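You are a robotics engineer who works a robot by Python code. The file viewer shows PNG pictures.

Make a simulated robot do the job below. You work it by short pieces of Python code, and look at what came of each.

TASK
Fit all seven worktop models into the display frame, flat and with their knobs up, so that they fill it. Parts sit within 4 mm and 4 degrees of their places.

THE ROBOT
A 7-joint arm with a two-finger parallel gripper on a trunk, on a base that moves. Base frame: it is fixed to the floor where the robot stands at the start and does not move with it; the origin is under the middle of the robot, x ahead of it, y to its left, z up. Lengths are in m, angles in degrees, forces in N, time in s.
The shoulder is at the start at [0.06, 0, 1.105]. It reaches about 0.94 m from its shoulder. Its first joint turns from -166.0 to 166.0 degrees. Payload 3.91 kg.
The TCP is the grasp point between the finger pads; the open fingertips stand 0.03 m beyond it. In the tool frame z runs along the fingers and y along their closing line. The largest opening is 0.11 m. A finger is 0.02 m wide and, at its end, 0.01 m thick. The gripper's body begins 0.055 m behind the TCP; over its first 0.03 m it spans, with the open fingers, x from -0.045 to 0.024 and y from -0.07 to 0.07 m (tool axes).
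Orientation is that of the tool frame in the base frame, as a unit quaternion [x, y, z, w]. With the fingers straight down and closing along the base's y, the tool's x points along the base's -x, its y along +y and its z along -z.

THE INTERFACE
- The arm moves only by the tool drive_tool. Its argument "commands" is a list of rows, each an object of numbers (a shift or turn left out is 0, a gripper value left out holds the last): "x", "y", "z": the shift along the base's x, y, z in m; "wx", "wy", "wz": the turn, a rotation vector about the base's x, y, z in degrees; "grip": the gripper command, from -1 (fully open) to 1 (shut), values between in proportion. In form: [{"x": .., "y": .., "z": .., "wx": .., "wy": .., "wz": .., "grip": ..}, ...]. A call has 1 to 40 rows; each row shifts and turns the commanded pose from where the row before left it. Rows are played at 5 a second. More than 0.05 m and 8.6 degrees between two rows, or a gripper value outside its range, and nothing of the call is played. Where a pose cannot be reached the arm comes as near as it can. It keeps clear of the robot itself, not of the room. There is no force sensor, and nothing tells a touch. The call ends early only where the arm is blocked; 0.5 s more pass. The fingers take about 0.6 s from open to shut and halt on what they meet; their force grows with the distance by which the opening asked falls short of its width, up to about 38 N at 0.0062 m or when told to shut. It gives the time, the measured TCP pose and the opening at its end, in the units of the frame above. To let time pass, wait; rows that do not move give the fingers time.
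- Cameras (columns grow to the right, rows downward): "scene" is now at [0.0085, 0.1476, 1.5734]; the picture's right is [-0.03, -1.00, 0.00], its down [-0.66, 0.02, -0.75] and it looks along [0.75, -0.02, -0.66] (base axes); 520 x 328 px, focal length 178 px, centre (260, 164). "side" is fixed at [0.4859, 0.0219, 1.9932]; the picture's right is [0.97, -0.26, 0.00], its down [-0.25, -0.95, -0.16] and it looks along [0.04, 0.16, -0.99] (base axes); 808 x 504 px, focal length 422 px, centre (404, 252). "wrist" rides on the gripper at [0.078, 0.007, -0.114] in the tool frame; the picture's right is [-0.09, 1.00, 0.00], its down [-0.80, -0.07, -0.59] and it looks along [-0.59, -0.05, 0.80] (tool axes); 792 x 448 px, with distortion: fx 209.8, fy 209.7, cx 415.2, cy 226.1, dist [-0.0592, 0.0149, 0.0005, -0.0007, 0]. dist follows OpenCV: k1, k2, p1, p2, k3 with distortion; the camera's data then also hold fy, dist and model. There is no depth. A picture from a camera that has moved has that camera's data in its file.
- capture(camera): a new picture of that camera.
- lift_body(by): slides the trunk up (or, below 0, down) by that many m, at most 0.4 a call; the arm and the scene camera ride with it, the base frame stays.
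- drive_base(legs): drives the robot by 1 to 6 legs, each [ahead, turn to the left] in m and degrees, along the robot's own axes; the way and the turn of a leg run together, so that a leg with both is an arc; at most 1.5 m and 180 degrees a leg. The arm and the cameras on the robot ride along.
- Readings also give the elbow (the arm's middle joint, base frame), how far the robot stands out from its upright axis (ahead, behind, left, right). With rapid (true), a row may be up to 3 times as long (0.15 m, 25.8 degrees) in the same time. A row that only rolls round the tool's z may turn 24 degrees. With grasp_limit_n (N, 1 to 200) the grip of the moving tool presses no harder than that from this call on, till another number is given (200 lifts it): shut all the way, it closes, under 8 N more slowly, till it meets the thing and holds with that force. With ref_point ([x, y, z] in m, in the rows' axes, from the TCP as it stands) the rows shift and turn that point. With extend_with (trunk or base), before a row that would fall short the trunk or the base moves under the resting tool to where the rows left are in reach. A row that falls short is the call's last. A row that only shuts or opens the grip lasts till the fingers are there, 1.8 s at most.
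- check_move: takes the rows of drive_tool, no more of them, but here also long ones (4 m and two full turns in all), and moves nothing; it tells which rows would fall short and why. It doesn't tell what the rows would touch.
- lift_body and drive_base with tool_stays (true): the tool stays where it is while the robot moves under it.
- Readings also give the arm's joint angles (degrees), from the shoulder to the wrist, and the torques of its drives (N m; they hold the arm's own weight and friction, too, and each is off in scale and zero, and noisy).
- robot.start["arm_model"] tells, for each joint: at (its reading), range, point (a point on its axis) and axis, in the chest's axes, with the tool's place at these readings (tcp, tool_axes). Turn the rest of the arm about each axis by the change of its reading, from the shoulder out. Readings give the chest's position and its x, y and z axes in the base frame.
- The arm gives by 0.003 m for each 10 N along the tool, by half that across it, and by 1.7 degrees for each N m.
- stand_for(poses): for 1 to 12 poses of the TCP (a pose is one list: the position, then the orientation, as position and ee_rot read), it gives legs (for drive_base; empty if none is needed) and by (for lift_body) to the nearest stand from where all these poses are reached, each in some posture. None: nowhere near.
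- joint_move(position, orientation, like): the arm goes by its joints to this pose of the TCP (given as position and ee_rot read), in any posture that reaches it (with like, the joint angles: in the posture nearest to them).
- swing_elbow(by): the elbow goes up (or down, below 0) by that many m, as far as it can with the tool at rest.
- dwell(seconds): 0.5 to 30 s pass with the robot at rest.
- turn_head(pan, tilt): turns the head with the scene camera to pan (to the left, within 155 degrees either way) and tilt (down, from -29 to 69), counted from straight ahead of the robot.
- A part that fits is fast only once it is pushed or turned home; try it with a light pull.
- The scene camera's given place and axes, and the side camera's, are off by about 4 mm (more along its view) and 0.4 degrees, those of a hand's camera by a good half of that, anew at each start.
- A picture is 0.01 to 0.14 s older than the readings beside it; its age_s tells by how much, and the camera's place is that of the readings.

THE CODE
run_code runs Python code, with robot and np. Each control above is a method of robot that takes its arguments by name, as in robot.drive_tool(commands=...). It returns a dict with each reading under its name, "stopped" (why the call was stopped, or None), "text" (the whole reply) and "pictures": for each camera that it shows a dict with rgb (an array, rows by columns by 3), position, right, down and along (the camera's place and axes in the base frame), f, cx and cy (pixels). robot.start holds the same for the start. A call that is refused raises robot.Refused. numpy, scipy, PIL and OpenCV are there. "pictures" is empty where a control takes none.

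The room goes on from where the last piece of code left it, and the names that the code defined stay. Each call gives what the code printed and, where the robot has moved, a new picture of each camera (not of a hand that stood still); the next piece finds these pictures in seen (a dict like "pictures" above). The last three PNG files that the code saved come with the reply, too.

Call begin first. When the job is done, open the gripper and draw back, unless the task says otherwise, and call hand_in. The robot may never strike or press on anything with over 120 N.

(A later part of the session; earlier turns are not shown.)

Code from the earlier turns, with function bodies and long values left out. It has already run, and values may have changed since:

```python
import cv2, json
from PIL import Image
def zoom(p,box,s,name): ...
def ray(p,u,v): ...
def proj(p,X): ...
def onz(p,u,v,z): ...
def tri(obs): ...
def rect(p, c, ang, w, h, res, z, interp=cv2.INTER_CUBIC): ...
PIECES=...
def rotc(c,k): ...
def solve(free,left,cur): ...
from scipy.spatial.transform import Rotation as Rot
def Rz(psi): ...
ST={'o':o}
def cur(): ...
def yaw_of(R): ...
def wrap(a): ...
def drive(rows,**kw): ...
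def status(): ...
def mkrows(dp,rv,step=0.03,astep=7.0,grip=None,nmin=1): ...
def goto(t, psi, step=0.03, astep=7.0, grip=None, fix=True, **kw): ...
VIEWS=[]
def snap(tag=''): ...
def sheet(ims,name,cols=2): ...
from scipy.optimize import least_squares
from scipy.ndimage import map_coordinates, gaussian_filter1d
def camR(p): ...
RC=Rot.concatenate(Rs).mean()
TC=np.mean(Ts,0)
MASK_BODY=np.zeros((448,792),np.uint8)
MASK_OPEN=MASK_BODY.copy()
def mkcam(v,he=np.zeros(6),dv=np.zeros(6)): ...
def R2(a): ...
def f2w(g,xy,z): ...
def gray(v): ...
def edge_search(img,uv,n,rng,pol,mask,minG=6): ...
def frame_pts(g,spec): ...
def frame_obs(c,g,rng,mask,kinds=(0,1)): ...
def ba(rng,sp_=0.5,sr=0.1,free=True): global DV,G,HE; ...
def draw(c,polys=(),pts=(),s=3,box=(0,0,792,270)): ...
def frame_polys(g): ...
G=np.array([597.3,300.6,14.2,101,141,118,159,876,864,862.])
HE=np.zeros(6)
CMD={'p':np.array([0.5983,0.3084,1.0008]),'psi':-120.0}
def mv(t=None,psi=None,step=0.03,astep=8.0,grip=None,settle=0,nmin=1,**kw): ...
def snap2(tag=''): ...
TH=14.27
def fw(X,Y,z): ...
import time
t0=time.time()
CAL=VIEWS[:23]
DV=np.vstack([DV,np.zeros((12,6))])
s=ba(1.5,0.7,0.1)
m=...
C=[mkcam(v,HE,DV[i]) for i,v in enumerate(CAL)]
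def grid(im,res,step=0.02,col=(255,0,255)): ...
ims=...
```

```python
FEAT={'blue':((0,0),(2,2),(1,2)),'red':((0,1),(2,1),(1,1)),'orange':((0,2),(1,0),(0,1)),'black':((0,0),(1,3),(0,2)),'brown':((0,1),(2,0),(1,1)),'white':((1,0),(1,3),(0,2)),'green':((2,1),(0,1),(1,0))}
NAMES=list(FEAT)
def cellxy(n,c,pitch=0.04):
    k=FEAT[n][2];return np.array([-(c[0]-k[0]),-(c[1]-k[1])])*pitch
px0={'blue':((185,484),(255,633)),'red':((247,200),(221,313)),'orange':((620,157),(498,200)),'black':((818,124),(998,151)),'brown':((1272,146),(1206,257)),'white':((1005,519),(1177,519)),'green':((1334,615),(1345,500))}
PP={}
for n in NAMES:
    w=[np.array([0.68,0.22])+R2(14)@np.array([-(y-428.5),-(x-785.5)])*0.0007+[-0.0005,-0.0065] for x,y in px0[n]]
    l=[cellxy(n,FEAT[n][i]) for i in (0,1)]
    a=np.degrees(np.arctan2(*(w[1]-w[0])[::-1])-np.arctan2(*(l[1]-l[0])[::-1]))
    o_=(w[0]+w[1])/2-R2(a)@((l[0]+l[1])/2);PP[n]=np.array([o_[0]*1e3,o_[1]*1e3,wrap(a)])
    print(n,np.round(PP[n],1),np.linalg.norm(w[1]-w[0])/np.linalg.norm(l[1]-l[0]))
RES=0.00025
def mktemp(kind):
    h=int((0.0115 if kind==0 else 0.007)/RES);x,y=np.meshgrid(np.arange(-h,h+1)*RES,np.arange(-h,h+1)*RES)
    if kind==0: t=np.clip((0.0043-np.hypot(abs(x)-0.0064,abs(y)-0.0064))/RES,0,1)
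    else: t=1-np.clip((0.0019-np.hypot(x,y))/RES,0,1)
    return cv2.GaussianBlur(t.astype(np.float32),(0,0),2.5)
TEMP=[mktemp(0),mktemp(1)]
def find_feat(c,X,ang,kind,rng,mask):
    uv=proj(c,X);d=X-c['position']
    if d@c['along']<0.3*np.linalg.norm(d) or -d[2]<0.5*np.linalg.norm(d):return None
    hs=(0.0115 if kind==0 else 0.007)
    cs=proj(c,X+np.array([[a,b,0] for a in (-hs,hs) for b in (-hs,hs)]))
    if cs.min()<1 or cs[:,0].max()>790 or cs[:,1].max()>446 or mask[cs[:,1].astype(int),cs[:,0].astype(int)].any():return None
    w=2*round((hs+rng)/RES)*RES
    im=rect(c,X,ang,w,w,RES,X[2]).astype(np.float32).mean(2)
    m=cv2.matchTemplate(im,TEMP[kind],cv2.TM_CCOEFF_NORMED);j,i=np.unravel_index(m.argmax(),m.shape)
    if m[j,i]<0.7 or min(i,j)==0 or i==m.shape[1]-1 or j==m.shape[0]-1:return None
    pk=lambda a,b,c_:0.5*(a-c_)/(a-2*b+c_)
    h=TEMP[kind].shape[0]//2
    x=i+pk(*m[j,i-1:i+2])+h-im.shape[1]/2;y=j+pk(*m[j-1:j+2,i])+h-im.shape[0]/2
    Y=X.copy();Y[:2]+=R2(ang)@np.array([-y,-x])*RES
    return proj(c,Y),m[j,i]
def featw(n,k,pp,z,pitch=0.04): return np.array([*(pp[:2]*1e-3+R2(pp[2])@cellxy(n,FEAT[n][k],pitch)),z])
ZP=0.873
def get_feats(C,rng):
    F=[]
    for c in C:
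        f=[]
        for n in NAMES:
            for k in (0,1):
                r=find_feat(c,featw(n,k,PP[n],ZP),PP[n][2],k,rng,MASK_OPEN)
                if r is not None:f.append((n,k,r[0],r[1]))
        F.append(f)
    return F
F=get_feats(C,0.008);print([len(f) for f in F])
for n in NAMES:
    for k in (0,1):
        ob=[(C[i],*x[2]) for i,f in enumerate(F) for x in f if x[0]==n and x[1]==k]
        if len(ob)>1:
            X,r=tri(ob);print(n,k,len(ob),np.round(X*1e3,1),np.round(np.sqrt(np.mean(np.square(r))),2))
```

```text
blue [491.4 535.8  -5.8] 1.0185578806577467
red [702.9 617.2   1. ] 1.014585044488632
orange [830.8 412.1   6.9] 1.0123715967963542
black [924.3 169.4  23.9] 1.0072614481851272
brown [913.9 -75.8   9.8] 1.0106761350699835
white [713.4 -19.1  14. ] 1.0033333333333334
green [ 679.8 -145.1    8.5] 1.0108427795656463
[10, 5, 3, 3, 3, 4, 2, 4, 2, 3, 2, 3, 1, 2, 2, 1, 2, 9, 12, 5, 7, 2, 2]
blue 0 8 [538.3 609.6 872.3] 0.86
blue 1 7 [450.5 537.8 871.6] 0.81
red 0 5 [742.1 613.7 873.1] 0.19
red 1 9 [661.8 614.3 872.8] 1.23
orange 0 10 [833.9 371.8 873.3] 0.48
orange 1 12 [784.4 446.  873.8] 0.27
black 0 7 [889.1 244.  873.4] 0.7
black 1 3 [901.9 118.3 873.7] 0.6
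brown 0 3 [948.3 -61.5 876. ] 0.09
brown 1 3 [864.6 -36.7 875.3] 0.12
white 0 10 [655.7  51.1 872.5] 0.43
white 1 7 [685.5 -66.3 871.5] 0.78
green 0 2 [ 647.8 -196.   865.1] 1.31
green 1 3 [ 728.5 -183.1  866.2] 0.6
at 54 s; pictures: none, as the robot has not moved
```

```python
RC0=RC;TC0=TC
allT=[v['R'].inv().apply(v['position']-v['tcp']) for v in VIEWS];TC=np.mean(allT,0);RC=Rot.concatenate([(v['R'].inv()*Rot.from_matrix(camR(v))) for v in VIEWS]).mean()
print(TC,np.std(allT,0))
def fused(v):
    # mean of the two noisy readings of the camera pose
    Ra=Rot.from_matrix(camR(v));Rb=v['R']*RC
    Rm=Ra*Rot.from_rotvec((Ra.inv()*Rb).as_rotvec()*0.35)
    Rt=Rm*RC.inv()
    pos=0.5*v['position']+0.5*(v['tcp']+Rt.apply(TC));M=Rm.as_matrix()
    c=dict(v);c.update(position=pos,right=M[:,0],down=M[:,1],along=M[:,2]);return c
def rob(r,s): return np.sign(r)*np.sqrt(2*s*s*(np.sqrt(1+r*r/s/s)-1))
def gn(fview,prior,xg,xv,sv,its=6):
    ng=len(xg);nv=len(xv);k=xv.shape[1]
    for it in range(its):
        H=np.zeros((ng+nv*k,)*2);b=np.zeros(ng+nv*k)
        for i in range(nv):
            x=np.concatenate([xg,xv[i]]);f=lambda x:fview(i,x[:ng],x[ng:]);r,w=f(x)
            if len(r)==0: continue
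            J=np.stack([(f(x+1e-3*e)[0]-r)/1e-3 for e in np.eye(len(x))],1)
            idx=np.r_[0:ng,ng+i*k:ng+i*k+k];H[np.ix_(idx,idx)]+=J.T@(J*w[:,None]);b[idx]+=J.T@(r*w)
        m,s=prior;H[np.arange(ng),np.arange(ng)]+=1/s**2;b[:ng]+=(xg-m)/s**2
        ii=np.arange(ng,ng+nv*k);H[ii,ii]+=np.tile(1/sv**2,nv);b[ng:]+=(xv/sv**2).ravel()
        d=-np.linalg.solve(H,b);xg=xg+d[:ng];xv=xv+d[ng:].reshape(nv,k)
        if np.abs(d).max()<0.01:break
    return xg,xv,np.sqrt(np.diag(np.linalg.inv(H)))[:ng]
def outer_obs(c,g,rng,mask):
    sp,uv,n=frame_obs(c,g,rng,mask,kinds=(1,))
    cl=R2(g[2]).T@(c['position'][:2]-g[:2]*1e-3)
    keep=np.ones(len(sp),bool)
    if cl[0]>0.03: keep&=sp[:,0]!=0
    keep&=map_coordinates(gray(c),[(uv-4*n)[:,1],(uv-4*n)[:,0]],order=1,mode='nearest')<65
    return sp[keep],uv[keep],n[keep]
PITCH=40.0
def joint_ba(CAL,DV,rng=2.5):
    global G,HE,ZP,PITCH
    FV=[fused(v) for v in CAL];C=[mkcam(v,HE,DV[i]) for i,v in enumerate(FV)]
    F=get_feats(C,0.005);E=[outer_obs(c,G,rng,MASK_OPEN) for c in C]
    xg=np.concatenate([HE,G[[0,1,2,5,6,7]],[ZP*1e3,PITCH]]+[PP[n] for n in NAMES])
    m=xg.copy();m[:6]=0;s=np.full(len(xg),20.);s[:3]=2.5;s[3:6]=0.3
    def fv(i,x,dv,raw=False):
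        c=mkcam(FV[i],x[:6],dv);g=G.copy();g[[0,1,2,5,6,7]]=x[6:12];sp,uv,n=E[i]
        r1=((proj(c,frame_pts(g,sp)[0])-uv)*n).sum(1) if len(sp) else np.zeros(0)
        if F[i]:
            X=np.array([featw(n_,k,x[14+3*NAMES.index(n_):][:3],x[12]*1e-3,x[13]*1e-3) for n_,k,_,_ in F[i]])
            r2=(proj(c,X)-np.array([f[2] for f in F[i]])).ravel()
        else:r2=np.zeros(0)
        if raw:return r1,r2
        return np.r_[r1,r2],np.r_[1/0.7**2/(1+(r1/0.4)**2),1/0.15**2/(1+(r2/0.4)**2)]
    xg,DV,sd=gn(fv,(m,s),xg,DV,np.array([.6,.6,.6,.08,.08,.08]),10)
    HE=xg[:6];G[[0,1,2,5,6,7]]=xg[6:12];ZP=xg[12]*1e-3;PITCH=xg[13]
    for j,n in enumerate(NAMES):PP[n]=xg[14+3*j:17+3*j]
    rr=[fv(i,xg,DV[i],True) for i in range(len(CAL))]
    print('HE',np.round(HE,2),np.round(sd[:6],2));print('G',np.round(xg[6:14],2),np.round(sd[6:14],2))
    print('edge med',np.median(np.abs(np.concatenate([r[0] for r in rr]))),'feat med',np.median(np.abs(np.concatenate([r[1] for r in rr]))),'dv rms',np.round(np.sqrt((DV**2).mean(0)),2),'mean',np.round(DV.mean(0),2))
    return DV,rr
t0=time.time();DV=np.zeros((23,6))
DV,rr=joint_ba(CAL,DV,3);DV,rr=joint_ba(CAL,DV,2);print(time.time()-t0)
for n in NAMES:print(n,np.round(PP[n],2))
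print(np.round(DV,2))
```

```text
[ 0.07775736  0.00653654 -0.11388846] [0.00087842 0.00063004 0.00090772]
HE [-1.05  1.09  0.65  0.08  0.33  0.17] [0.2  1.47 1.98 0.03 0.07 0.1 ]
G [596.82 301.7   14.34 115.72 155.75 879.79 872.88  39.87] [0.17 0.16 0.12 0.19 0.25 2.49 2.49 0.07]
edge med 0.07170460235126283 feat med 0.04015465046295219 dv rms [0.39 0.33 0.35 0.04 0.02 0.05] mean [ 0.   -0.   -0.    0.01 -0.    0.  ]
HE [-1.05  1.1   0.63  0.08  0.33  0.17] [0.19 1.47 1.98 0.03 0.07 0.09]
G [596.82 301.7   14.34 115.72 155.74 879.83 872.93  39.87] [0.17 0.16 0.12 0.19 0.25 2.49 2.49 0.07]
edge med 0.0717975651906369 feat med 0.03908820686888248 dv rms [0.39 0.33 0.35 0.04 0.02 0.05] mean [-0.   -0.   -0.    0.01 -0.    0.  ]
11.226606607437134
blue [491.48 532.91  -5.53]
red [7.0144e+02 6.1345e+02 1.3000e-01]
orange [828.6  411.28   6.95]
black [921.55 171.46  24.37]
brown [911.95 -71.05   9.61]
white [713.97 -15.7   14.18]
green [ 680.32 -140.27    8.67]
[[-0.05  0.28  0.36  0.04 -0.01  0.03]
 [-0.13 -0.08  0.13  0.02  0.02  0.04]
 [ 0.79  0.17  0.58  0.04  0.01 -0.06]
 [ 0.74 -0.23  0.29 -0.04 -0.07 -0.04]
 [-0.17 -0.16  0.15  0.02  0.01 -0.06]
 [ 0.45 -0.3   0.06  0.02 -0.02 -0.12]
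 [-0.54 -0.49  0.06 -0.01  0.01 -0.03]
 [ 0.73  0.05 -0.3   0.03  0.01  0.06]
 [ 0.13 -0.15 -0.14 -0.05  0.01  0.06]
 [-0.39  0.36  0.29  0.02 -0.01  0.04]
 [ 0.35 -0.24 -0.06  0.09  0.04 -0.  ]
 [ 0.23 -0.49 -0.4  -0.06 -0.02  0.04]
 [-0.62 -0.15  0.02 -0.02 -0.05 -0.01]
 [-0.47  0.22 -0.39  0.01  0.01 -0.01]
 [-0.14 -0.13 -0.3  -0.02 -0.02  0.05]
 [-0.12  0.34  0.07 -0.03 -0.01  0.02]
 [-0.28  0.5  -0.44  0.03 -0.   -0.01]
 [ 0.17 -0.13  0.63 -0.    0.02 -0.02]
 [-0.32  0.05 -0.59  0.04  0.01  0.02]
 [-0.15 -0.29 -0.28 -0.   -0.    0.02]
 [-0.04  0.13  0.49  0.05  0.03  0.04]
 [-0.13  0.95 -0.5   0.05  0.01 -0.07]
 [-0.06 -0.22  0.27 -0.02 -0.01  0.03]]
at 54 s; pictures: none, as the robot has not moved
```

```python
C=[mkcam(fused(v),HE,DV[i]) for i,v in enumerate(CAL)]
def outline(n,inset=0.0,pitch=0.04):
    cells=set(PIECES[n]);ed={}
    for r,c in cells:
        # corners in (X,Y)=(-r,-c) half units, ccw
        X,Y=-2*r,-2*c
        if (r-1,c) not in cells: ed[(X+1,Y-1)]=(X+1,Y+1)
        if (r,c-1) not in cells: ed[(X+1,Y+1)]=(X-1,Y+1)
        if (r+1,c) not in cells: ed[(X-1,Y+1)]=(X-1,Y-1)
        if (r,c+1) not in cells: ed[(X-1,Y-1)]=(X+1,Y-1)
    a=next(iter(ed));P=[a]
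    while ed[P[-1]]!=a:P.append(ed[P[-1]])
    P=np.array(P,float);k=FEAT[n][2];P=(P+[2*k[0],2*k[1]])*pitch/2;out=[]
    for i in range(len(P)):
        d0=P[i]-P[i-1];d1=P[(i+1)%len(P)]-P[i];d0/=np.linalg.norm(d0);d1/=np.linalg.norm(d1)
        if abs(d0@d1)>0.5:continue
        out.append(P[i]+inset*(np.array([-d0[1],d0[0]])+np.array([-d1[1],d1[0]])))
    return np.array(out)
def p2w(pp,xy,z): return f2w(pp,xy,z)
def circ(c,r,z,n=24): a=np.linspace(0,2*np.pi,n,endpoint=False);return np.stack([c[0]+r*np.cos(a),c[1]+r*np.sin(a),np.full(n,z)],1)
def pdraw(c,n,pp,zp,th=0.012,kh=0.024,s=6,inset=0.001):
    O=outline(n,inset,PITCH*1e-3);uv=proj(c,p2w(pp,O,zp));x0,y0=np.maximum(uv.min(0).astype(int)-12,0);x1,y1=uv.max(0).astype(int)+20
    return draw(c,[(p2w(pp,O,zp),(0,255,0)),(p2w(pp,O,zp-th),(0,255,255)),(circ(pp[:2]*1e-3,0.006,zp),(255,0,255)),(circ(pp[:2]*1e-3,0.009,zp+kh),(255,0,255))],[],s,(x0,y0,min(x1,792),min(y1,448)))
Image.fromarray(pdraw(C[15],'white',PP['white'],ZP)).save('a.png')
Image.fromarray(pdraw(C[13],'orange',PP['orange'],ZP,s=8)).save('b.png')
Image.fromarray(pdraw(C[19],'blue',PP['blue'],ZP,s=8)).save('c.png')
```

```text
at 54 s; pictures: a.png, b.png, c.png
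```

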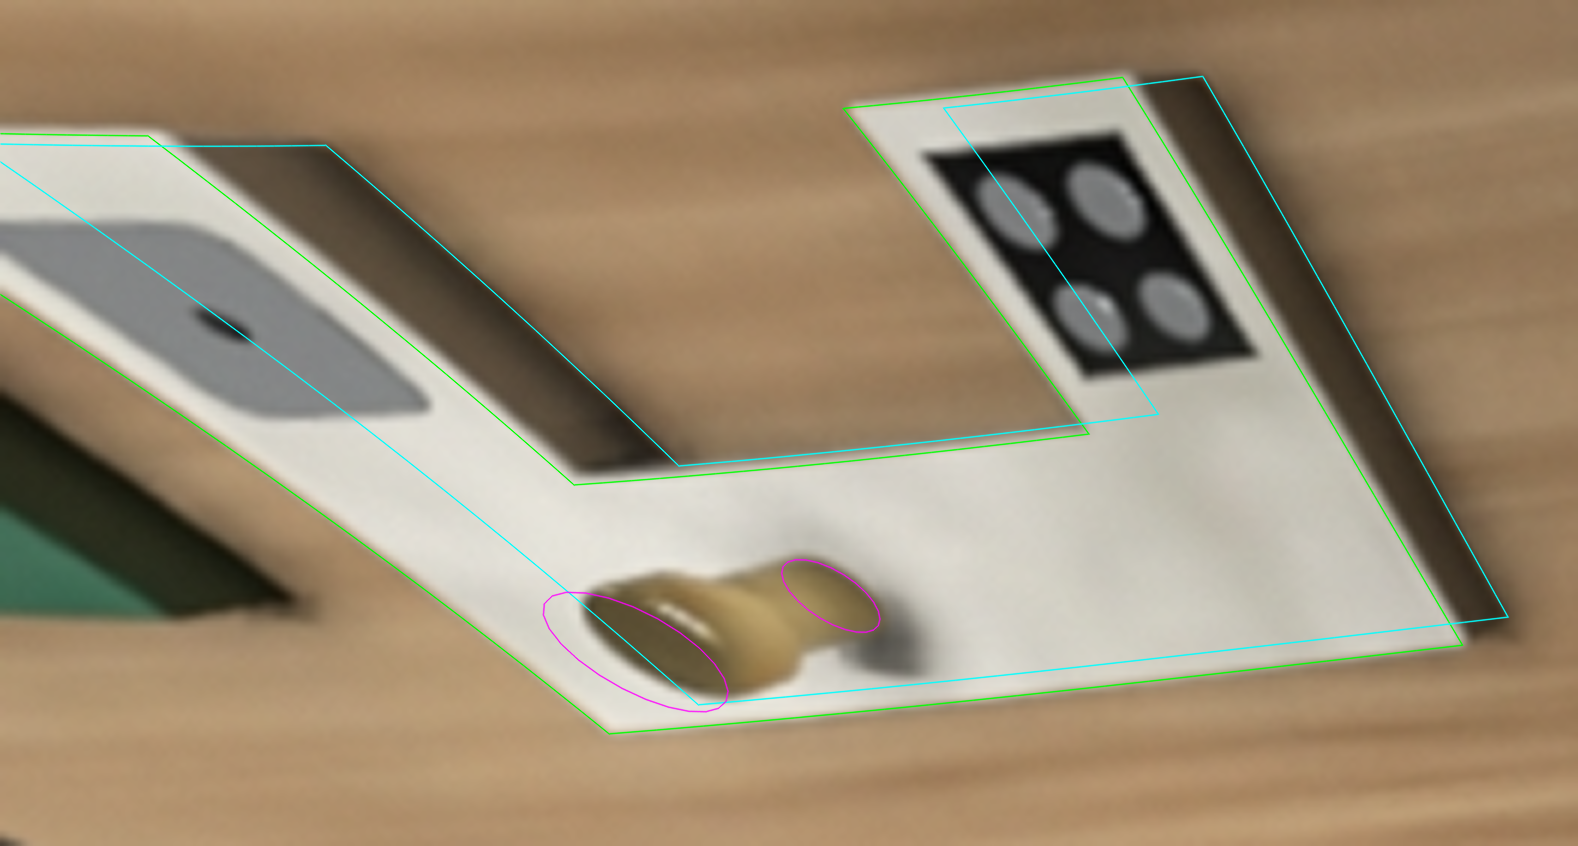

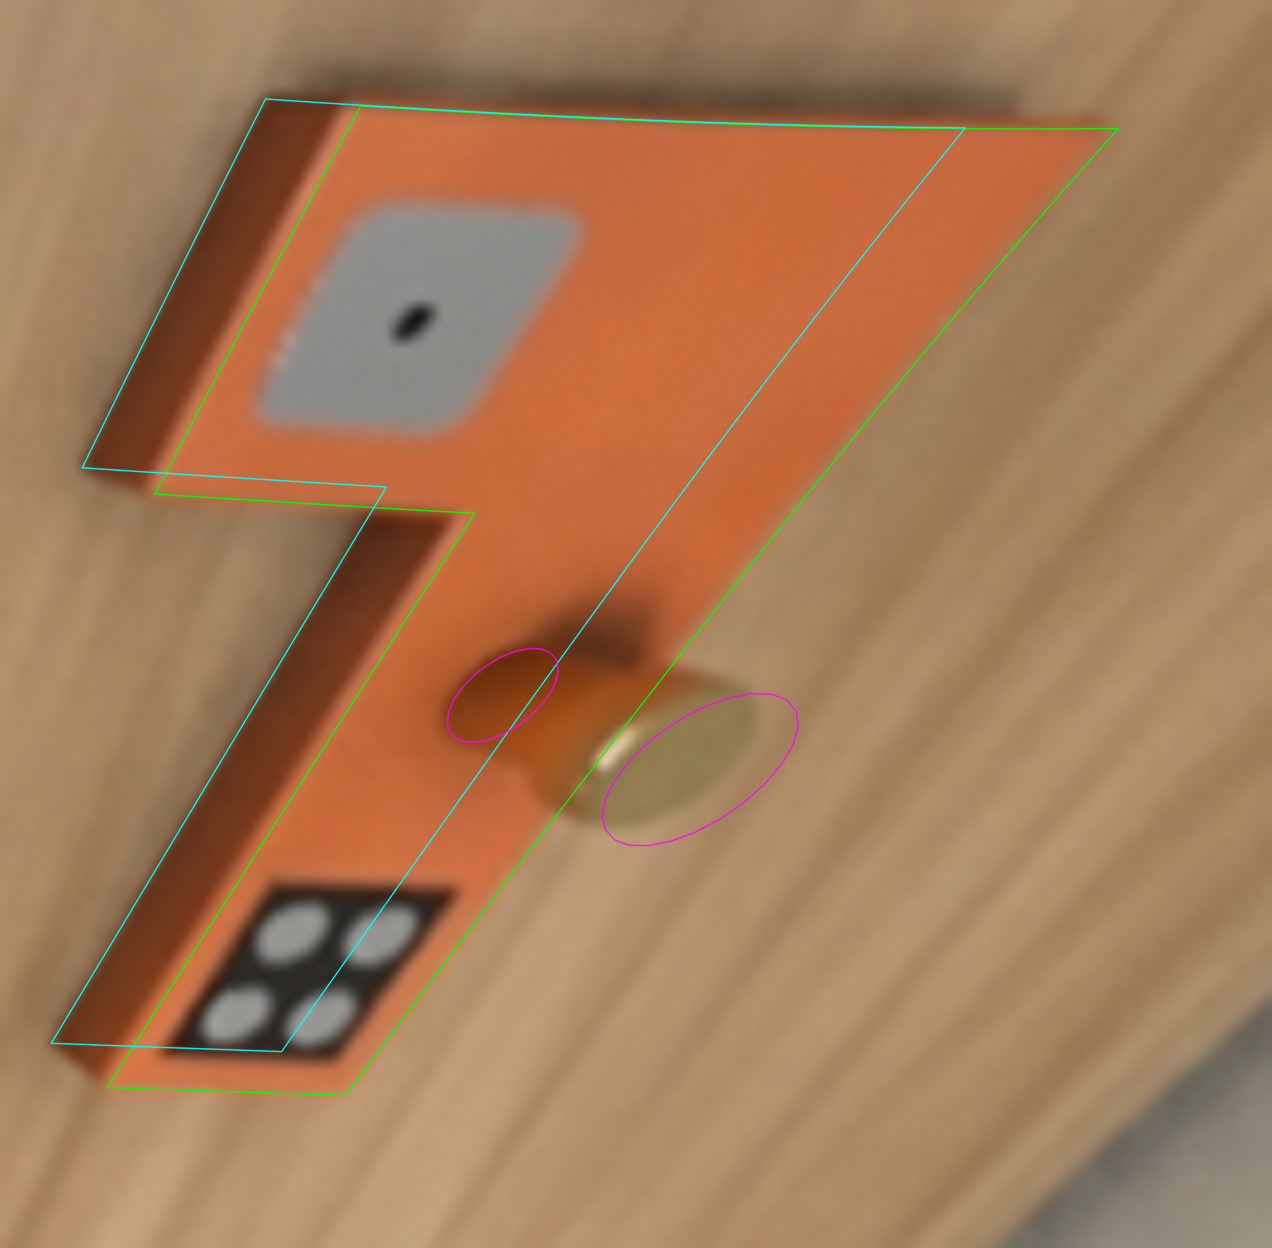

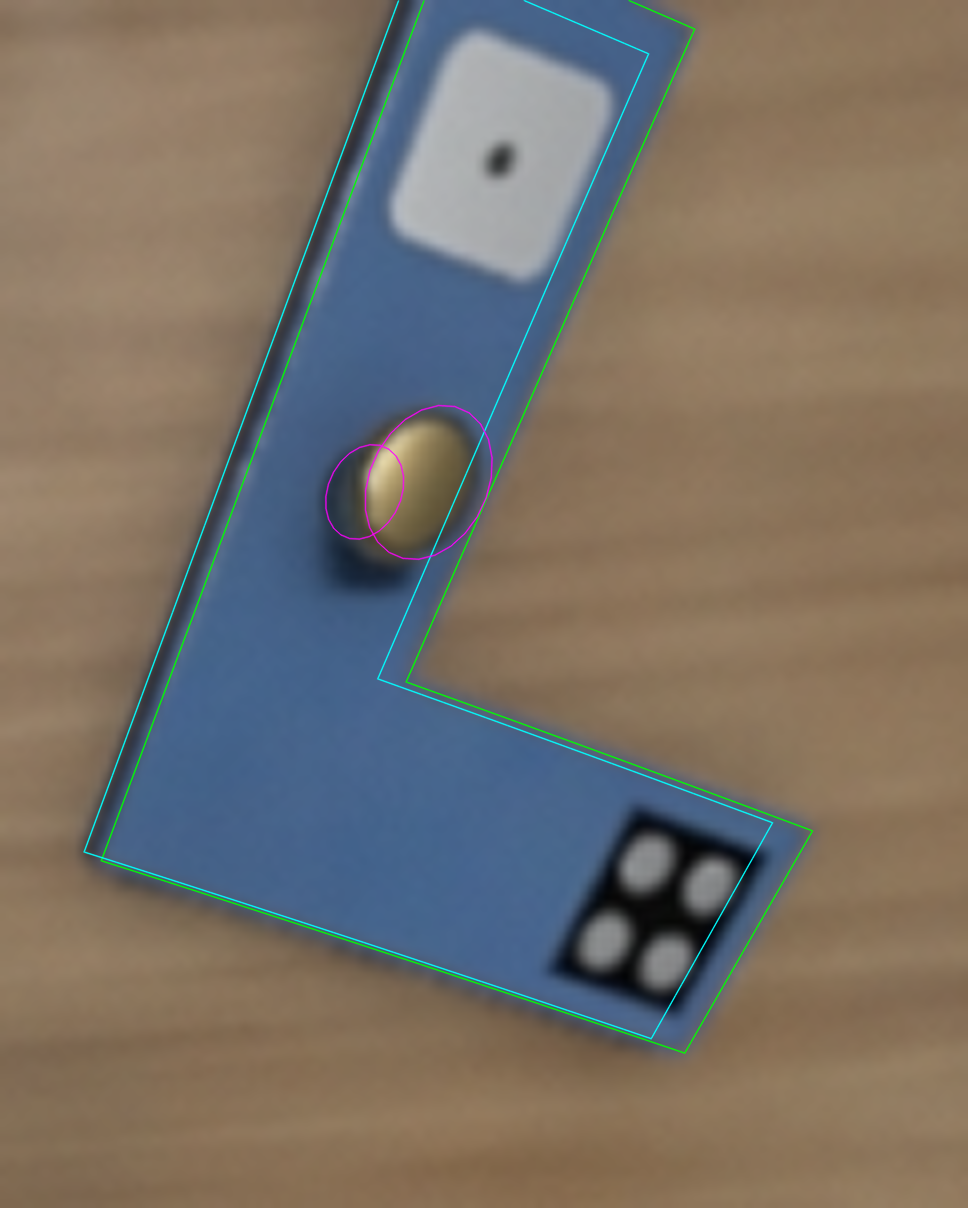

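```python
def col_edge(rgb,uv,n,rng,mask,minG=5):
    s=np.arange(-rng-2,rng+2.01,0.25);pts=uv[:,None,:]+s[None,:,None]*n[:,None,:];t=np.stack([-n[:,1],n[:,0]],1)
    g2=0
    for ch in range(3):
        img=rgb[...,ch].astype(float)
        prof=sum(map_coordinates(img,[pts[...,1]+k*t[:,None,1],pts[...,0]+k*t[:,None,0]],order=1,mode='nearest') for k in (-1,0,1))/3
        g2=g2+(gaussian_filter1d(prof,2.0,axis=1,order=1)*4)**2
    gr=np.sqrt(g2/3);i=gr[:,8:-8].argmax(1)+8;ar=np.arange(len(i));a,b,c=gr[ar,i-1],gr[ar,i],gr[ar,i+1];den=a-2*b+c
    d=s[i]+0.25*np.where(den<0,0.5*(a-c)/np.where(den<0,den,-1),0);ok=(b>minG)&(i>8)&(i<len(s)-9);H,W=img.shape
    for e in (pts[:,0],pts[:,-1],uv):
        ok&=(e[:,0]>2)&(e[:,0]<W-3)&(e[:,1]>2)&(e[:,1]<H-3)
        ok&=mask[np.clip(e[:,1].round().astype(int),0,H-1),np.clip(e[:,0].round().astype(int),0,W-1)]==0
    return d,ok,b
def edge_samples(n,inset,step=0.003,margin=0.005):
    O=outline(n,inset,PITCH*1e-3);P=[];N=[];I=[]
    for i in range(len(O)):
        a,b=O[i],O[(i+1)%len(O)];l=np.linalg.norm(b-a);d=(b-a)/l
        for t in np.arange(margin,l-margin,step):P.append(a+t*d);N.append([d[1],-d[0]]);I.append(i)
    return np.array(P),np.array(N),np.array(I)
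for n in ('white','orange','blue','red'):
    A=[];B=[];A2=[];B2=[]
    for c in C:
        pp=PP[n];P,N,I=edge_samples(n,0.0005);Nw=N@R2(pp[2]).T
        for lev,z in ((0,0.872),(1,0.861)):
            X=p2w(pp,P,z);D=X-c['position']
            if np.linalg.norm(D,axis=1).mean()>0.36 or (D@c['along']).min()<0.08:continue
            uv=proj(c,X);t=proj(c,p2w(pp,P+0.001*np.stack([-N[:,1],N[:,0]],1),z))-uv;t/=np.linalg.norm(t,axis=1,keepdims=True);nn=np.stack([-t[:,1],t[:,0]],1)
            gn_=((proj(c,p2w(pp,P+0.001*N,z))-uv)*nn).sum(1);nn*=np.sign(gn_)[:,None];gn_=abs(gn_)
            sl=(D[:,:2]*Nw).sum(1)/-D[:,2]
            d,ok,b=col_edge(c['rgb'],uv,nn,1.8,MASK_OPEN)
            ok&=(sl>0.02)|(sl<-0.3) if lev==0 else (sl<-0.4)
            for e in np.unique(I):
                m=ok&(I==e)
                if m.sum()>5:
                    row=[1,sl[m].mean(),*N[m][0]];val=np.median(d[m]/gn_[m])
                    (A if lev==0 else A2).append(row);(B if lev==0 else B2).append(val)
    A=np.array(A);B=np.array(B);x=least_squares(lambda x:A@x-B,np.zeros(4),loss='soft_l1',f_scale=0.2).x
    print(n,len(B),'inset',0.5-x[0],'ztop',872+x[1],'shift',x[2:],'res',np.median(abs(A@x-B)), 'zbot',np.median(861+(np.array(B2)-x[0])/np.array(A2)[:,1]) if B2 else None)
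# frame floor
g=G.copy();g[3:5]=[100.7,140.7];g[8]=866
for i,c in enumerate(C):
    sp,uv,n=frame_obs(c,g,3,MASK_OPEN,kinds=(0,));out=[]
    cl=R2(g[2]).T@(c['position'][:2]-g[:2]*1e-3)
    for sd in range(4):
        m=sp[:,0]==sd
        if m.sum()>8:
            W=onz(c,uv[m,0],uv[m,1],0.866);l=(W[:,:2]-g[:2]*1e-3)@R2(g[2]);N=np.array([[1,0],[0,1],[-1,0],[0,-1]])[sd]
            out.append('s%d %.1f sl %.2f'%(sd,np.median(l@N)*1e3,(g[3+sd%2]*1e-3-cl@N)/(c['position'][2]-0.866)))
    print(i,out)
```

```text
white 12 inset 0.40289664912664597 ztop 871.9784858489269 shift [-0.15410767 -0.12369198] res 0.08082367772630966 zbot 861.1277604895887
orange 28 inset 0.39980358854755854 ztop 871.8000940311904 shift [0.02713567 0.04179132] res 0.08691200363696727 zbot 861.2649394839721
blue 13 inset 0.4889736328754616 ztop 871.8544194875698 shift [-0.02361006 -0.03854734] res 0.10089374194698199 zbot 861.0386825896327
red 6 inset 0.46457156330893895 ztop 872.0855164637012 shift [-0.22040504 -0.35680808] res 0.11349401518163268 zbot 861.1562339719469
0 ['s0 101.9 sl 0.34', 's1 141.9 sl 0.40', 's3 142.3 sl 0.46']
1 ['s0 103.4 sl 0.71', 's1 142.3 sl 0.53', 's3 142.7 sl 0.61']
2 ['s0 103.1 sl 0.63', 's1 143.1 sl 0.75', 's2 98.3 sl 0.18', 's3 141.6 sl 0.39']
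3 ['s0 101.9 sl 0.38', 's1 142.6 sl 0.79', 's2 100.9 sl 0.37']
4 ['s0 101.1 sl 0.18', 's1 143.3 sl 0.72', 's2 102.4 sl 0.57', 's3 141.5 sl 0.33']
5 ['s0 100.8 sl 0.09', 's1 142.7 sl 0.58', 's2 103.0 sl 0.72', 's3 142.4 sl 0.55']
6 ['s0 102.2 sl 0.47', 's2 99.6 sl 0.45']
7 ['s0 103.7 sl 0.81', 's1 142.5 sl 0.59', 's2 101.6 sl 0.12', 's3 143.0 sl 0.71']
8 ['s0 102.7 sl 0.59', 's1 141.3 sl 0.32', 's2 98.0 sl 0.22', 's3 143.6 sl 0.81']
9 ['s0 101.7 sl 0.35', 's1 140.6 sl 0.22', 's2 101.4 sl 0.40']
10 ['s0 101.3 sl 0.16', 's1 141.3 sl 0.33', 's2 102.6 sl 0.65', 's3 143.5 sl 0.80']
11 ['s0 101.5 sl 0.26', 's1 140.7 sl 0.17', 's2 101.3 sl 0.29', 's3 142.9 sl 0.59']
12 ['s0 102.1 sl 0.47', 's2 99.3 sl 0.55', 's3 143.0 sl 0.64']
13 ['s0 101.7 sl 0.37', 's1 139.9 sl 0.01', 's2 102.4 sl 0.64']
14 ['s0 102.5 sl 0.54', 's1 141.4 sl 0.32', 's3 144.2 sl 1.09']
15 ['s0 102.4 sl 0.55', 's1 143.9 sl 1.04', 's3 141.8 sl 0.39']
16 ['s1 143.9 sl 1.02', 's2 101.7 sl 0.12', 's3 141.8 sl 0.39']
17 ['s0 100.8 sl 0.12', 's1 142.0 sl 0.43', 's3 142.2 sl 0.48']
18 ['s0 102.0 sl 0.34', 's1 141.7 sl 0.32', 's2 98.0 sl 0.16', 's3 142.0 sl 0.36']
19 ['s0 102.2 sl 0.43', 's1 140.1 sl 0.04', 's2 98.3 sl 0.18', 's3 143.7 sl 0.82']
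20 ['s0 102.3 sl 0.43', 's1 143.5 sl 0.83', 's3 140.3 sl 0.03']
21 ['s0 102.3 sl 0.54', 's1 142.6 sl 0.63', 's2 99.8 sl 0.48']
22 ['s0 102.1 sl 0.43', 's2 101.3 sl 0.38', 's3 140.5 sl 0.07']
at 54 s; pictures: none, as the robot has not moved
```

```python
FING=[]
for g in (-1,-0.3,0.3,0.65,1):
    drive([{'grip':g}]*3);p=snap2('fing');FING.append(p);print(g,p['opening'])
drive([{'grip':0.2}]*3);status()
ims=[cv2.resize(p['rgb'][160:270,300:540],None,fx=4,fy=4,interpolation=cv2.INTER_CUBIC) for p in FING]
ims=[np.clip((i/255.)**0.7*255,0,255).astype(np.uint8) for i in ims]
sheet(ims,'a.png')
```

```text
-1 0.1097
-0.3 0.0722
0.3 0.0391
0.65 0.019
1 0.0001
t 59.2 p [0.6075 0.2559 0.9991] yaw 103.81 tilt [-0.32 -0.04] open 0.0436 q [14.3, 15.6, 27.1, 129.7, -11.4, 37.2, -69.0] chestz 1.1037
at 59 s; pictures: scene, wrist, side, a.png
```

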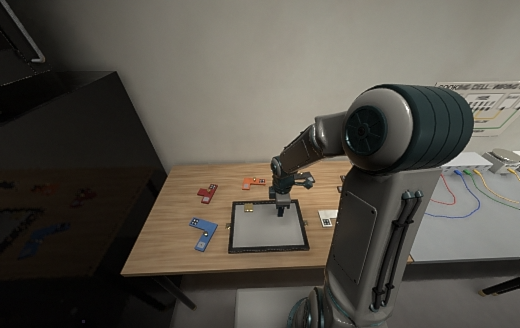

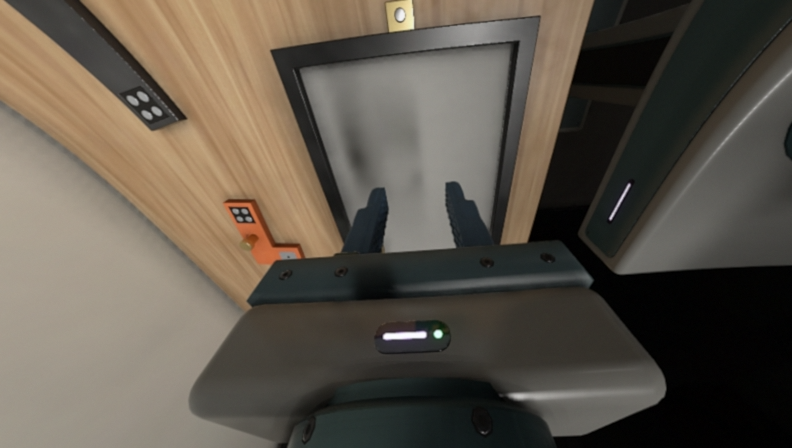

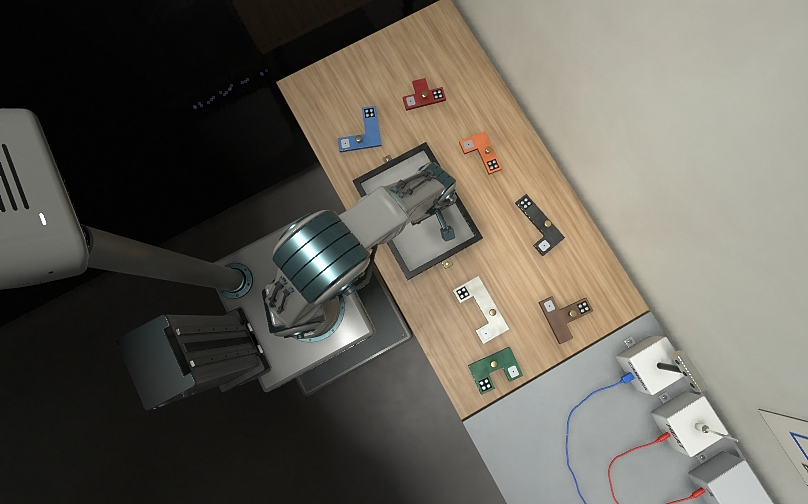

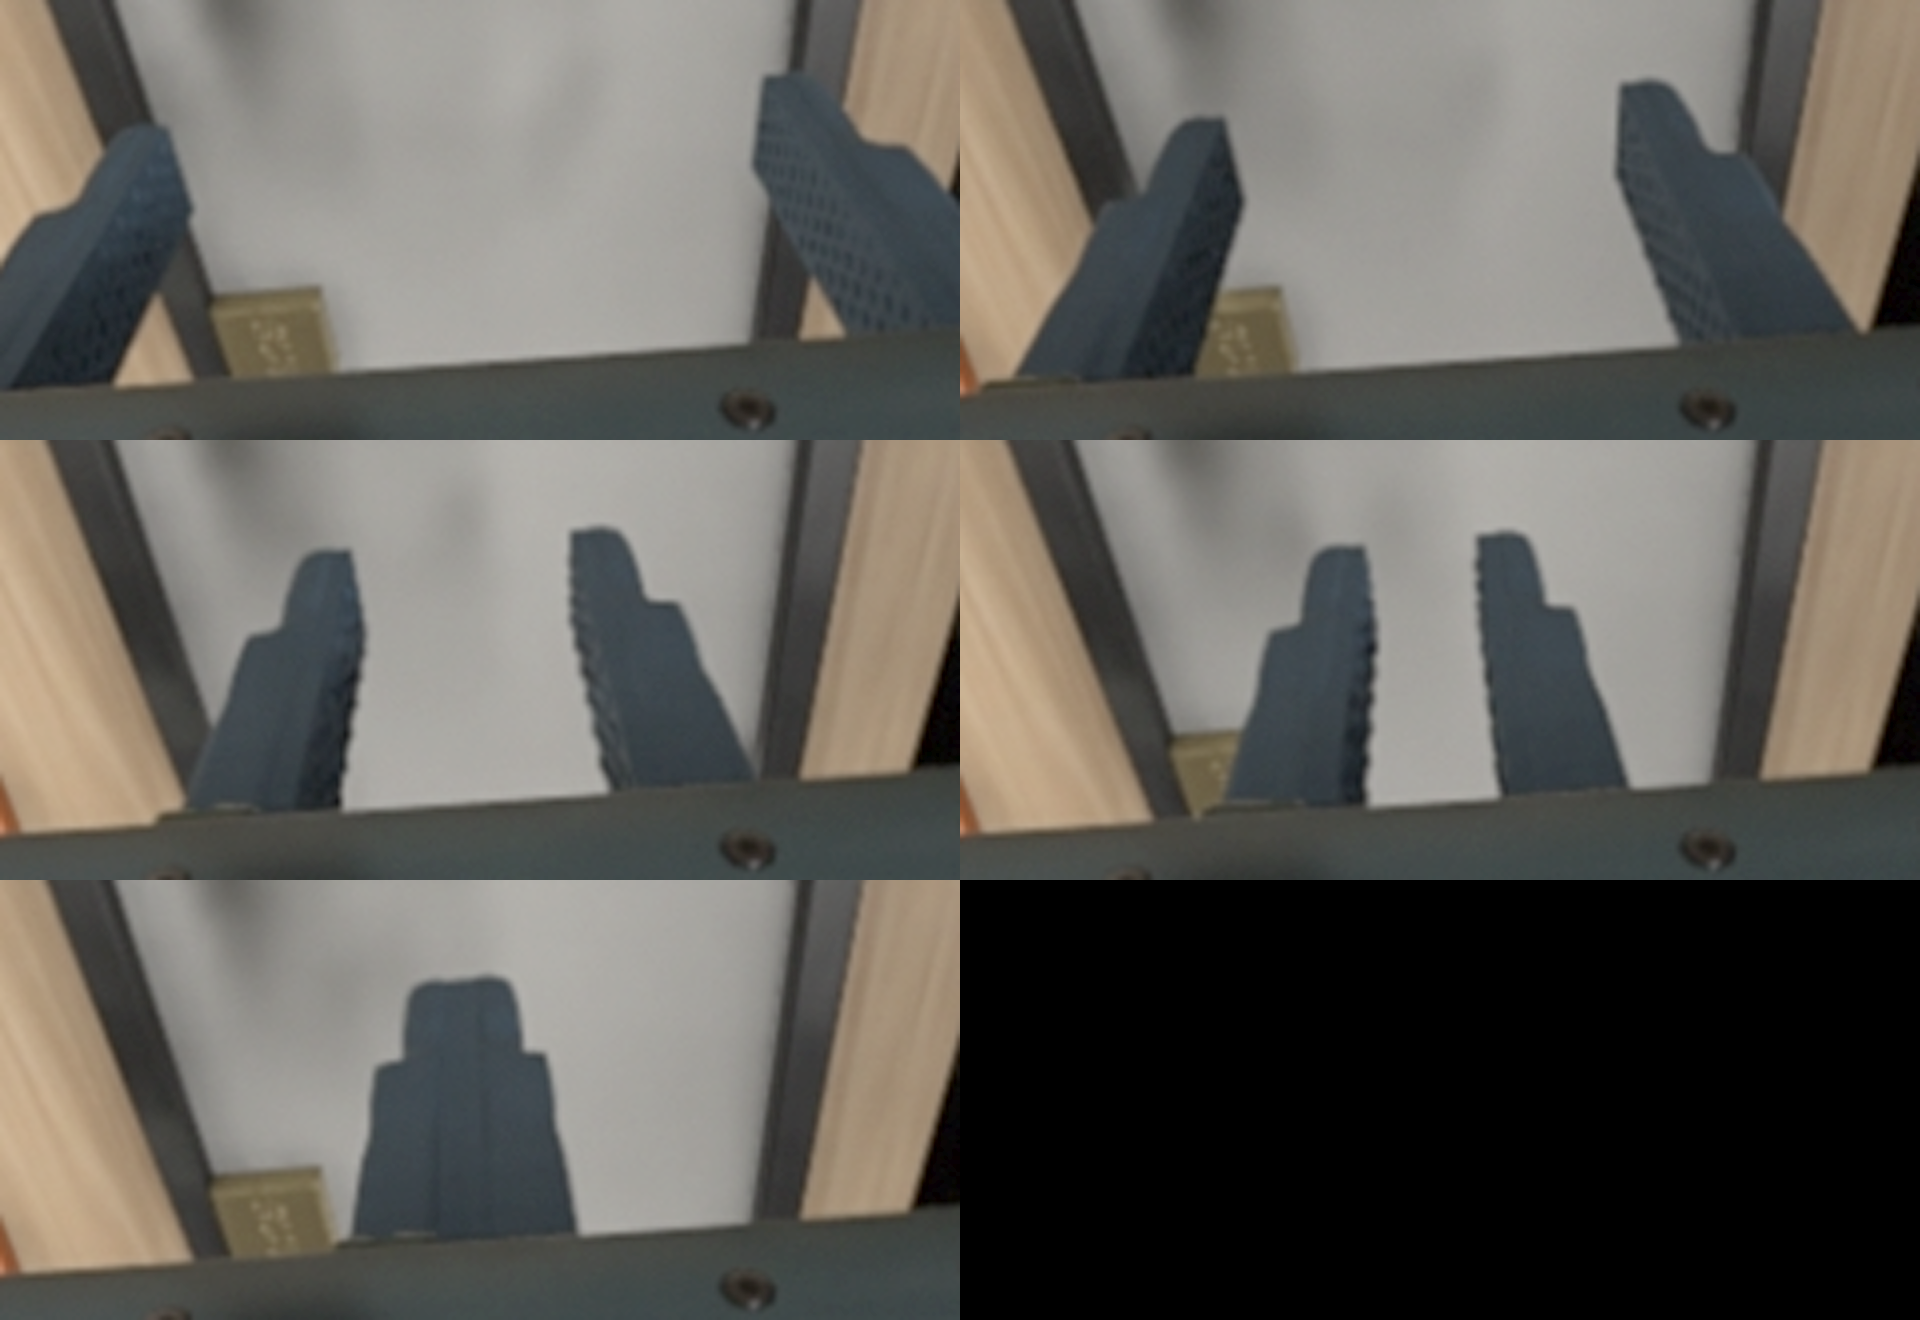

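```python
def toolcam(v=None):
    M=RC.as_matrix();c=dict(v if v is not None else VIEWS[0]);c.update(position=TC.copy(),right=M[:,0],down=M[:,1],along=M[:,2]);return mkcam(c,HE)
CT=toolcam();print(CT['position'],CT['along'])
ob=[(0.1097,(167,126),(764,76)),(0.0722,(264,118),(660,85)),(0.0391,(351,111),(571,92)),(0.019,(405,106),(518,96))]
ob2=[(0.1097,(191,210),(753,166)),(0.0722,(284,200),(657,173))]
cv=lambda a:np.array([300+(a[0]+.5)/4-.5,160+(a[1]+.5)/4-.5])
def r(x):
    o=[]
    for obs,xx in ((ob,x[0]),(ob2,x[4])):
        for w,a,b in obs:
            o+=[proj(CT,np.array([xx,x[1]-w*500-x[3],x[2]])*1e-3)-cv(a),proj(CT,np.array([xx,x[1]+w*500+x[3],x[2]])*1e-3)-cv(b)]
    return np.concatenate(o)
s=least_squares(r,[10,0,30,0,-10]);print(np.round(s.x,2),np.round(s.fun,2))
```

```text
[ 0.07660063  0.00537866 -0.11403879] [-0.5919436  -0.04654075  0.80463453]
[ 9.66  0.1  28.2   0.86 -8.87] [-0.21  0.1  -0.01  0.32 -0.14 -0.07  0.4  -0.   -0.02 -0.21  0.08  0.
 -0.08 -0.1  -0.34  0.1   0.45 -0.27 -0.09 -0.15  0.04  0.38 -0.03 -0.12]
at 59 s; pictures: none, as the robot has not moved
```

```python
G[3:5]=[100.4,140.1];G[8]=870.0;G[9]=861.0
FC=G[:2]*1e-3;TH=G[2]
ZTOP=0.8719;ZF=ZP   # piece top and marks on the table
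TCc=CT['position'].copy();RCc=Rot.from_matrix(camR(CT))
def gmask(w):
    m=MASK_BODY.copy()
    for sg in (-1,1):
        P=np.array([[x,sg*y,z] for x in (-0.011,0.012) for z,yy in ((0.030,0.012),(0.005,0.018),(-0.05,0.024)) for y in (w/2-0.001,w/2+yy)])
        cv2.fillConvexPoly(m,cv2.convexHull(proj(CT,P).round().astype(np.int32)),1)
    return cv2.dilate(m,np.ones((3,3),np.uint8))
def tcp_of(c):
    R=Rot.from_matrix(camR(c))*RCc.inv();return c['position']-R.apply(TCc),R
STATIC={n:(PP[n].copy(),ZF) for n in NAMES}   # name -> pose, height of marks
def locate(v,mask=None,use=(),inner=True,verbose=False,rngs=(4,1.5)):
    mask=gmask(v['opening']) if mask is None else mask
    fv=fused(v);dv=np.zeros(6);sv=np.array([.6,.6,.6,.08,.08,.08])
    for rng in rngs:
        c=mkcam(fv,HE,dv);sp,uv,n=outer_obs(c,G,rng,mask);X=frame_pts(G,sp)[0]
        Fs=[]
        for nm in use:
            pp,z=STATIC[nm]
            for k in (0,1):
                Y=featw(nm,k,pp,z,PITCH*1e-3);r=find_feat(c,Y,pp[2],k,0.003,mask)
                if r is not None:Fs.append((Y,r[0]))
        def f(d,raw=False):
            c=mkcam(fv,HE,d);r1=((proj(c,X)-uv)*n).sum(1)
            r2=np.concatenate([proj(c,Y)-u for Y,u in Fs]) if Fs else np.zeros(0)
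            if raw:return r1,r2
            return np.r_[rob(r1,0.3)/0.7,rob(r2,0.3)/0.2,d/sv]
        s=least_squares(f,dv,method='lm');dv=s.x
    c=mkcam(fv,HE,dv);r1,r2=f(dv,True);c['edges']=uv;c['dv']=dv;c['cov']=np.linalg.inv(s.jac.T@s.jac)
    c['info']='sides %s feats %d res %.2f %.2f dv %s'%([int((sp[:,0]==k).sum()) for k in range(4)],len(Fs),np.median(abs(r1)) if len(r1) else -1,np.median(abs(r2)) if len(r2) else -1,np.round(dv,2))
    if verbose:print(c['info'])
    return c
def report(c):
    p,R=tcp_of(c);er=(R*Rz(CMD['psi']).inv()).as_rotvec(degrees=True)
    return np.round((p-CMD['p'])*1e3,2),np.round(er,2)
np.set_printoptions(suppress=True,linewidth=160)
mv(fw(0,-0.03,0.96),104,settle=2);base=CMD['p'].copy()
for d,dp in [((0,0,0),0),((.3,0,0),0),((.6,0,0),0),((1.6,0,0),0),((1,0,0),0),((0,0,0),0),((0,.5,0),0),((0,1,0),0),((0,0,0),0),((0,0,0),0.2),((0,0,0),0.5),((0,0,0),0),((0,0,-5),0),((0,0,-10),0),((0,0,-15),0)]:
    e,er=mv(base+np.array(d)*1e-3,104+dp,settle=2);c=locate(snap2(),use=('orange','black'));a,b=report(c)
    print(d,dp,'vis',a+d,b+[0,0,dp],'read',np.round(e+d,1),ST['o']['chest position'][2])
print(c['info'])
```

```text
(0, 0, 0) 0 vis [-1.27  1.29 -0.08] [-0.04  0.3  -0.16] read [-1.1  2.7 -0.1] 1.1037
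(0.3, 0, 0) 0 vis [-1.19  1.18  0.83] [-0.02  0.27 -0.11] read [-0.8  0.9  1.7] 1.1037
(0.6, 0, 0) 0 vis [-0.18  1.5   0.79] [-0.02  0.3  -0.12] read [0.4 1.2 0.3] 1.1037
(1.6, 0, 0) 0 vis [-0.25  1.5   0.81] [-0.02  0.3  -0.13] read [0.3 1.2 0.3] 1.1037
(1, 0, 0) 0 vis [-0.25  1.52  0.8 ] [-0.02  0.3  -0.13] read [0.3 1.2 0.3] 1.1037
(0, 0, 0) 0 vis [-1.28  1.68  0.81] [-0.08  0.31 -0.17] read [-1.6  2.6  1.5] 1.1037
(0, 0.5, 0) 0 vis [-1.21  1.69  0.83] [-0.09  0.32 -0.17] read [-1.5  2.6  1.5] 1.1037
(0, 1, 0) 0 vis [-1.32  2.42  0.69] [-0.02  0.32 -0.1 ] read [-0.2  2.6  1.5] 1.1037
(0, 0, 0) 0 vis [-1.07  1.44  1.53] [-0.01  0.29 -0.11] read [-1.1  1.2  2. ] 1.1037
(0, 0, 0) 0.2 vis [-2.19  1.38  1.55] [-0.05  0.31  0.39] read [-2.2  1.9  1.6] 1.1037
(0, 0, 0) 0.5 vis [-2.12  1.4   1.56] [-0.05  0.31  0.39] read [-2.2  1.9  1.6] 1.1037
(0, 0, 0) 0 vis [-1.93  0.43  1.44] [0.01 0.31 0.37] read [-2.   0.2  1.3] 1.1037
(0, 0, -5) 0 vis [-2.14  0.77 -3.77] [0.   0.28 0.39] read [-2.1  1.1 -3.3] 1.1037
(0, 0, -10) 0 vis [-1.94  0.83 -8.87] [-0.04  0.31  0.4 ] read [-1.9  1.9 -9.2] 1.1037
(0, 0, -15) 0 vis [ -2.81   0.67 -14.06] [0.03 0.32 0.4 ] read [ -3.2   0.7 -14.5] 1.1037
sides [49, 0, 34, 0] feats 1 res 0.05 0.03 dv [ 0.26 -0.23  0.38  0.   -0.02  0.03]
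at 71 s; pictures: scene, wrist, side
```

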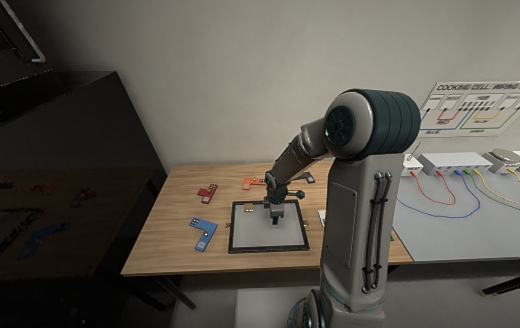

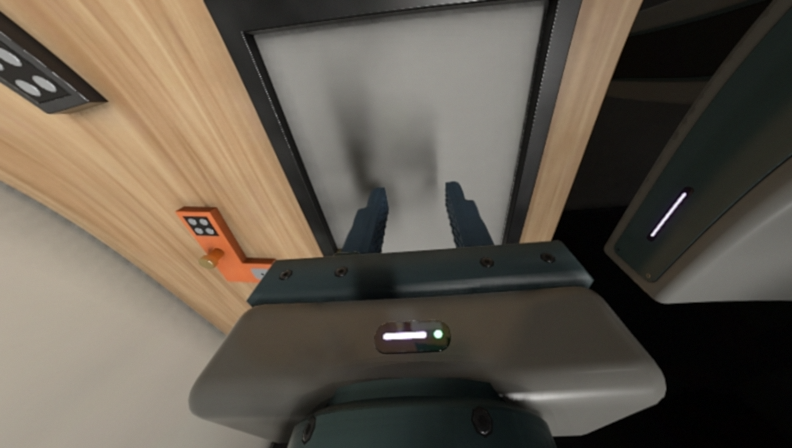

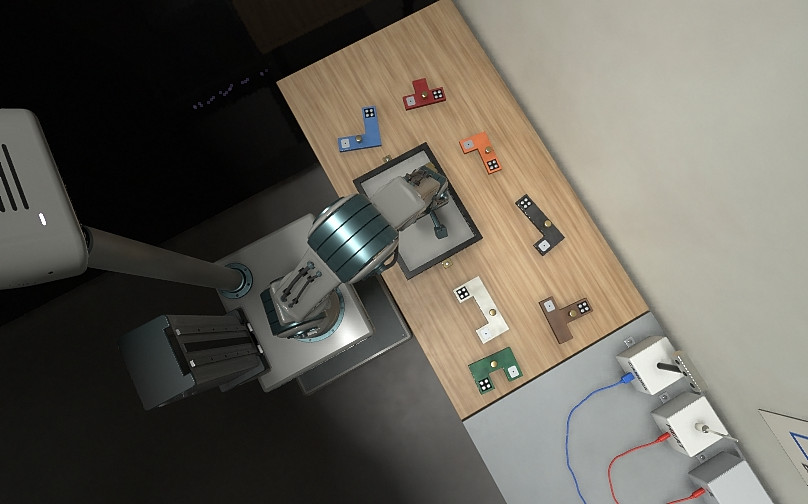

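```python
mv(fw(0,-0.07,0.96),104,settle=2);base=CMD['p'].copy()
def meas():
    c=locate(snap2(),use=('orange','black'));p,R=tcp_of(c)
    return np.round((p-base)*1e3,2),np.round((R*Rz(104).inv()).as_rotvec(degrees=True),2),c
for d in list(np.arange(0,3.1,0.5))+list(np.arange(2.5,-0.6,-0.5)):
    mv(base+np.array([d,0,0])*1e-3,104,settle=1);a,b,c=meas();print('x',d,a,b,ST['o']['joint angles'],ST['o']['time_s'])
for d in (0.3,0.6,0.9,1.2,1.5,1.2,0.9,0.6,0.3,0):
    mv(base,104+d,settle=1);a,b,c=meas();print('yaw',d,a,b,ST['o']['joint angles'])
print(c['info'])
```

```text
x 0.0 [-2.49  1.12  1.36] [ 0.08  0.24 -0.08] [15.3, 20.2, 24.6, 132.0, -15.9, 30.7, -68.4] 72.1
x 0.5 [-1.3   1.35  1.24] [ 0.12  0.24 -0.08] [15.3, 20.3, 24.6, 131.8, -16.0, 30.8, -68.4] 72.6
x 1.0 [-1.45  1.34  1.24] [ 0.13  0.24 -0.08] [15.3, 20.3, 24.6, 131.8, -16.0, 30.8, -68.4] 73.1
x 1.5 [-0.1   0.68  1.19] [ 0.07  0.26 -0.06] [15.4, 20.4, 24.6, 131.6, -16.0, 30.9, -68.6] 73.6
x 2.0 [-0.2   0.76  1.19] [ 0.07  0.25 -0.08] [15.4, 20.4, 24.6, 131.6, -16.0, 30.9, -68.6] 74.1
x 2.5 [0.85 1.01 1.04] [ 0.08  0.25 -0.08] [15.4, 20.5, 24.5, 131.4, -16.0, 31.0, -68.5] 74.6
x 3.0 [0.75 1.03 1.1 ] [ 0.08  0.24 -0.08] [15.4, 20.5, 24.5, 131.4, -16.0, 31.0, -68.5] 75.1
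x 2.5 [0.79 1.02 1.08] [ 0.09  0.24 -0.08] [15.4, 20.5, 24.5, 131.4, -16.0, 30.9, -68.5] 75.6
x 2.0 [-0.2   0.88  0.99] [ 0.12  0.22 -0.09] [15.4, 20.4, 24.5, 131.6, -16.0, 30.8, -68.5] 76.1
x 1.5 [-0.29  1.86  1.75] [ 0.08  0.24 -0.08] [15.3, 20.4, 24.6, 131.6, -16.0, 30.9, -68.4] 77.0
x 1.0 [-1.15  1.3   1.3 ] [ 0.13  0.26 -0.09] [15.3, 20.3, 24.6, 131.7, -15.9, 30.8, -68.4] 77.4
x 0.5 [-1.12  1.32  1.35] [ 0.12  0.26 -0.09] [15.3, 20.3, 24.6, 131.7, -15.9, 30.8, -68.4] 77.9
x 0.0 [-2.08  1.11  1.21] [ 0.14  0.26 -0.09] [15.3, 20.2, 24.6, 131.9, -15.9, 30.8, -68.4] 78.4
x -0.5 [-2.06  1.17  1.29] [ 0.14  0.26 -0.08] [15.3, 20.2, 24.6, 131.9, -15.9, 30.8, -68.4] 78.9
yaw 0.3 [-1.95  1.35  0.27] [0.07 0.23 0.43] [15.3, 20.4, 24.6, 131.9, -16.2, 30.6, -68.7]
yaw 0.6 [-2.03  1.47  1.09] [0.07 0.23 0.44] [15.3, 20.3, 24.7, 131.9, -16.1, 30.8, -68.8]
yaw 0.9 [-0.77  1.78  1.06] [0.09 0.25 0.95] [15.4, 20.4, 24.8, 131.7, -16.2, 30.9, -69.2]
yaw 1.2 [-1.88  1.68  1.01] [0.1  0.24 1.32] [15.5, 20.3, 24.9, 131.8, -16.3, 30.8, -69.5]
yaw 1.5 [-1.82  1.65  0.95] [0.09 0.25 1.43] [15.5, 20.4, 24.9, 131.8, -16.3, 30.8, -69.6]
yaw 1.2 [-1.81  1.66  0.95] [0.1  0.25 1.44] [15.5, 20.4, 24.9, 131.8, -16.3, 30.8, -69.6]
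yaw 0.9 [-1.78  1.81  0.88] [0.07 0.25 0.94] [15.4, 20.4, 24.8, 131.8, -16.2, 30.8, -69.1]
yaw 0.6 [-1.78  1.8   0.88] [0.07 0.25 0.94] [15.4, 20.4, 24.8, 131.8, -16.2, 30.8, -69.1]
yaw 0.3 [-1.69  1.84  0.83] [0.06 0.26 0.42] [15.2, 20.4, 24.7, 131.8, -16.1, 30.8, -68.7]
yaw 0 [-1.72  1.84  0.69] [ 0.08  0.23 -0.11] [15.1, 20.4, 24.5, 131.8, -16.1, 30.7, -68.2]
sides [39, 0, 36, 21] feats 2 res 0.07 0.07 dv [ 0.24 -0.1   0.5   0.01 -0.04  0.  ]
at 84 s; pictures: scene, wrist, side
```

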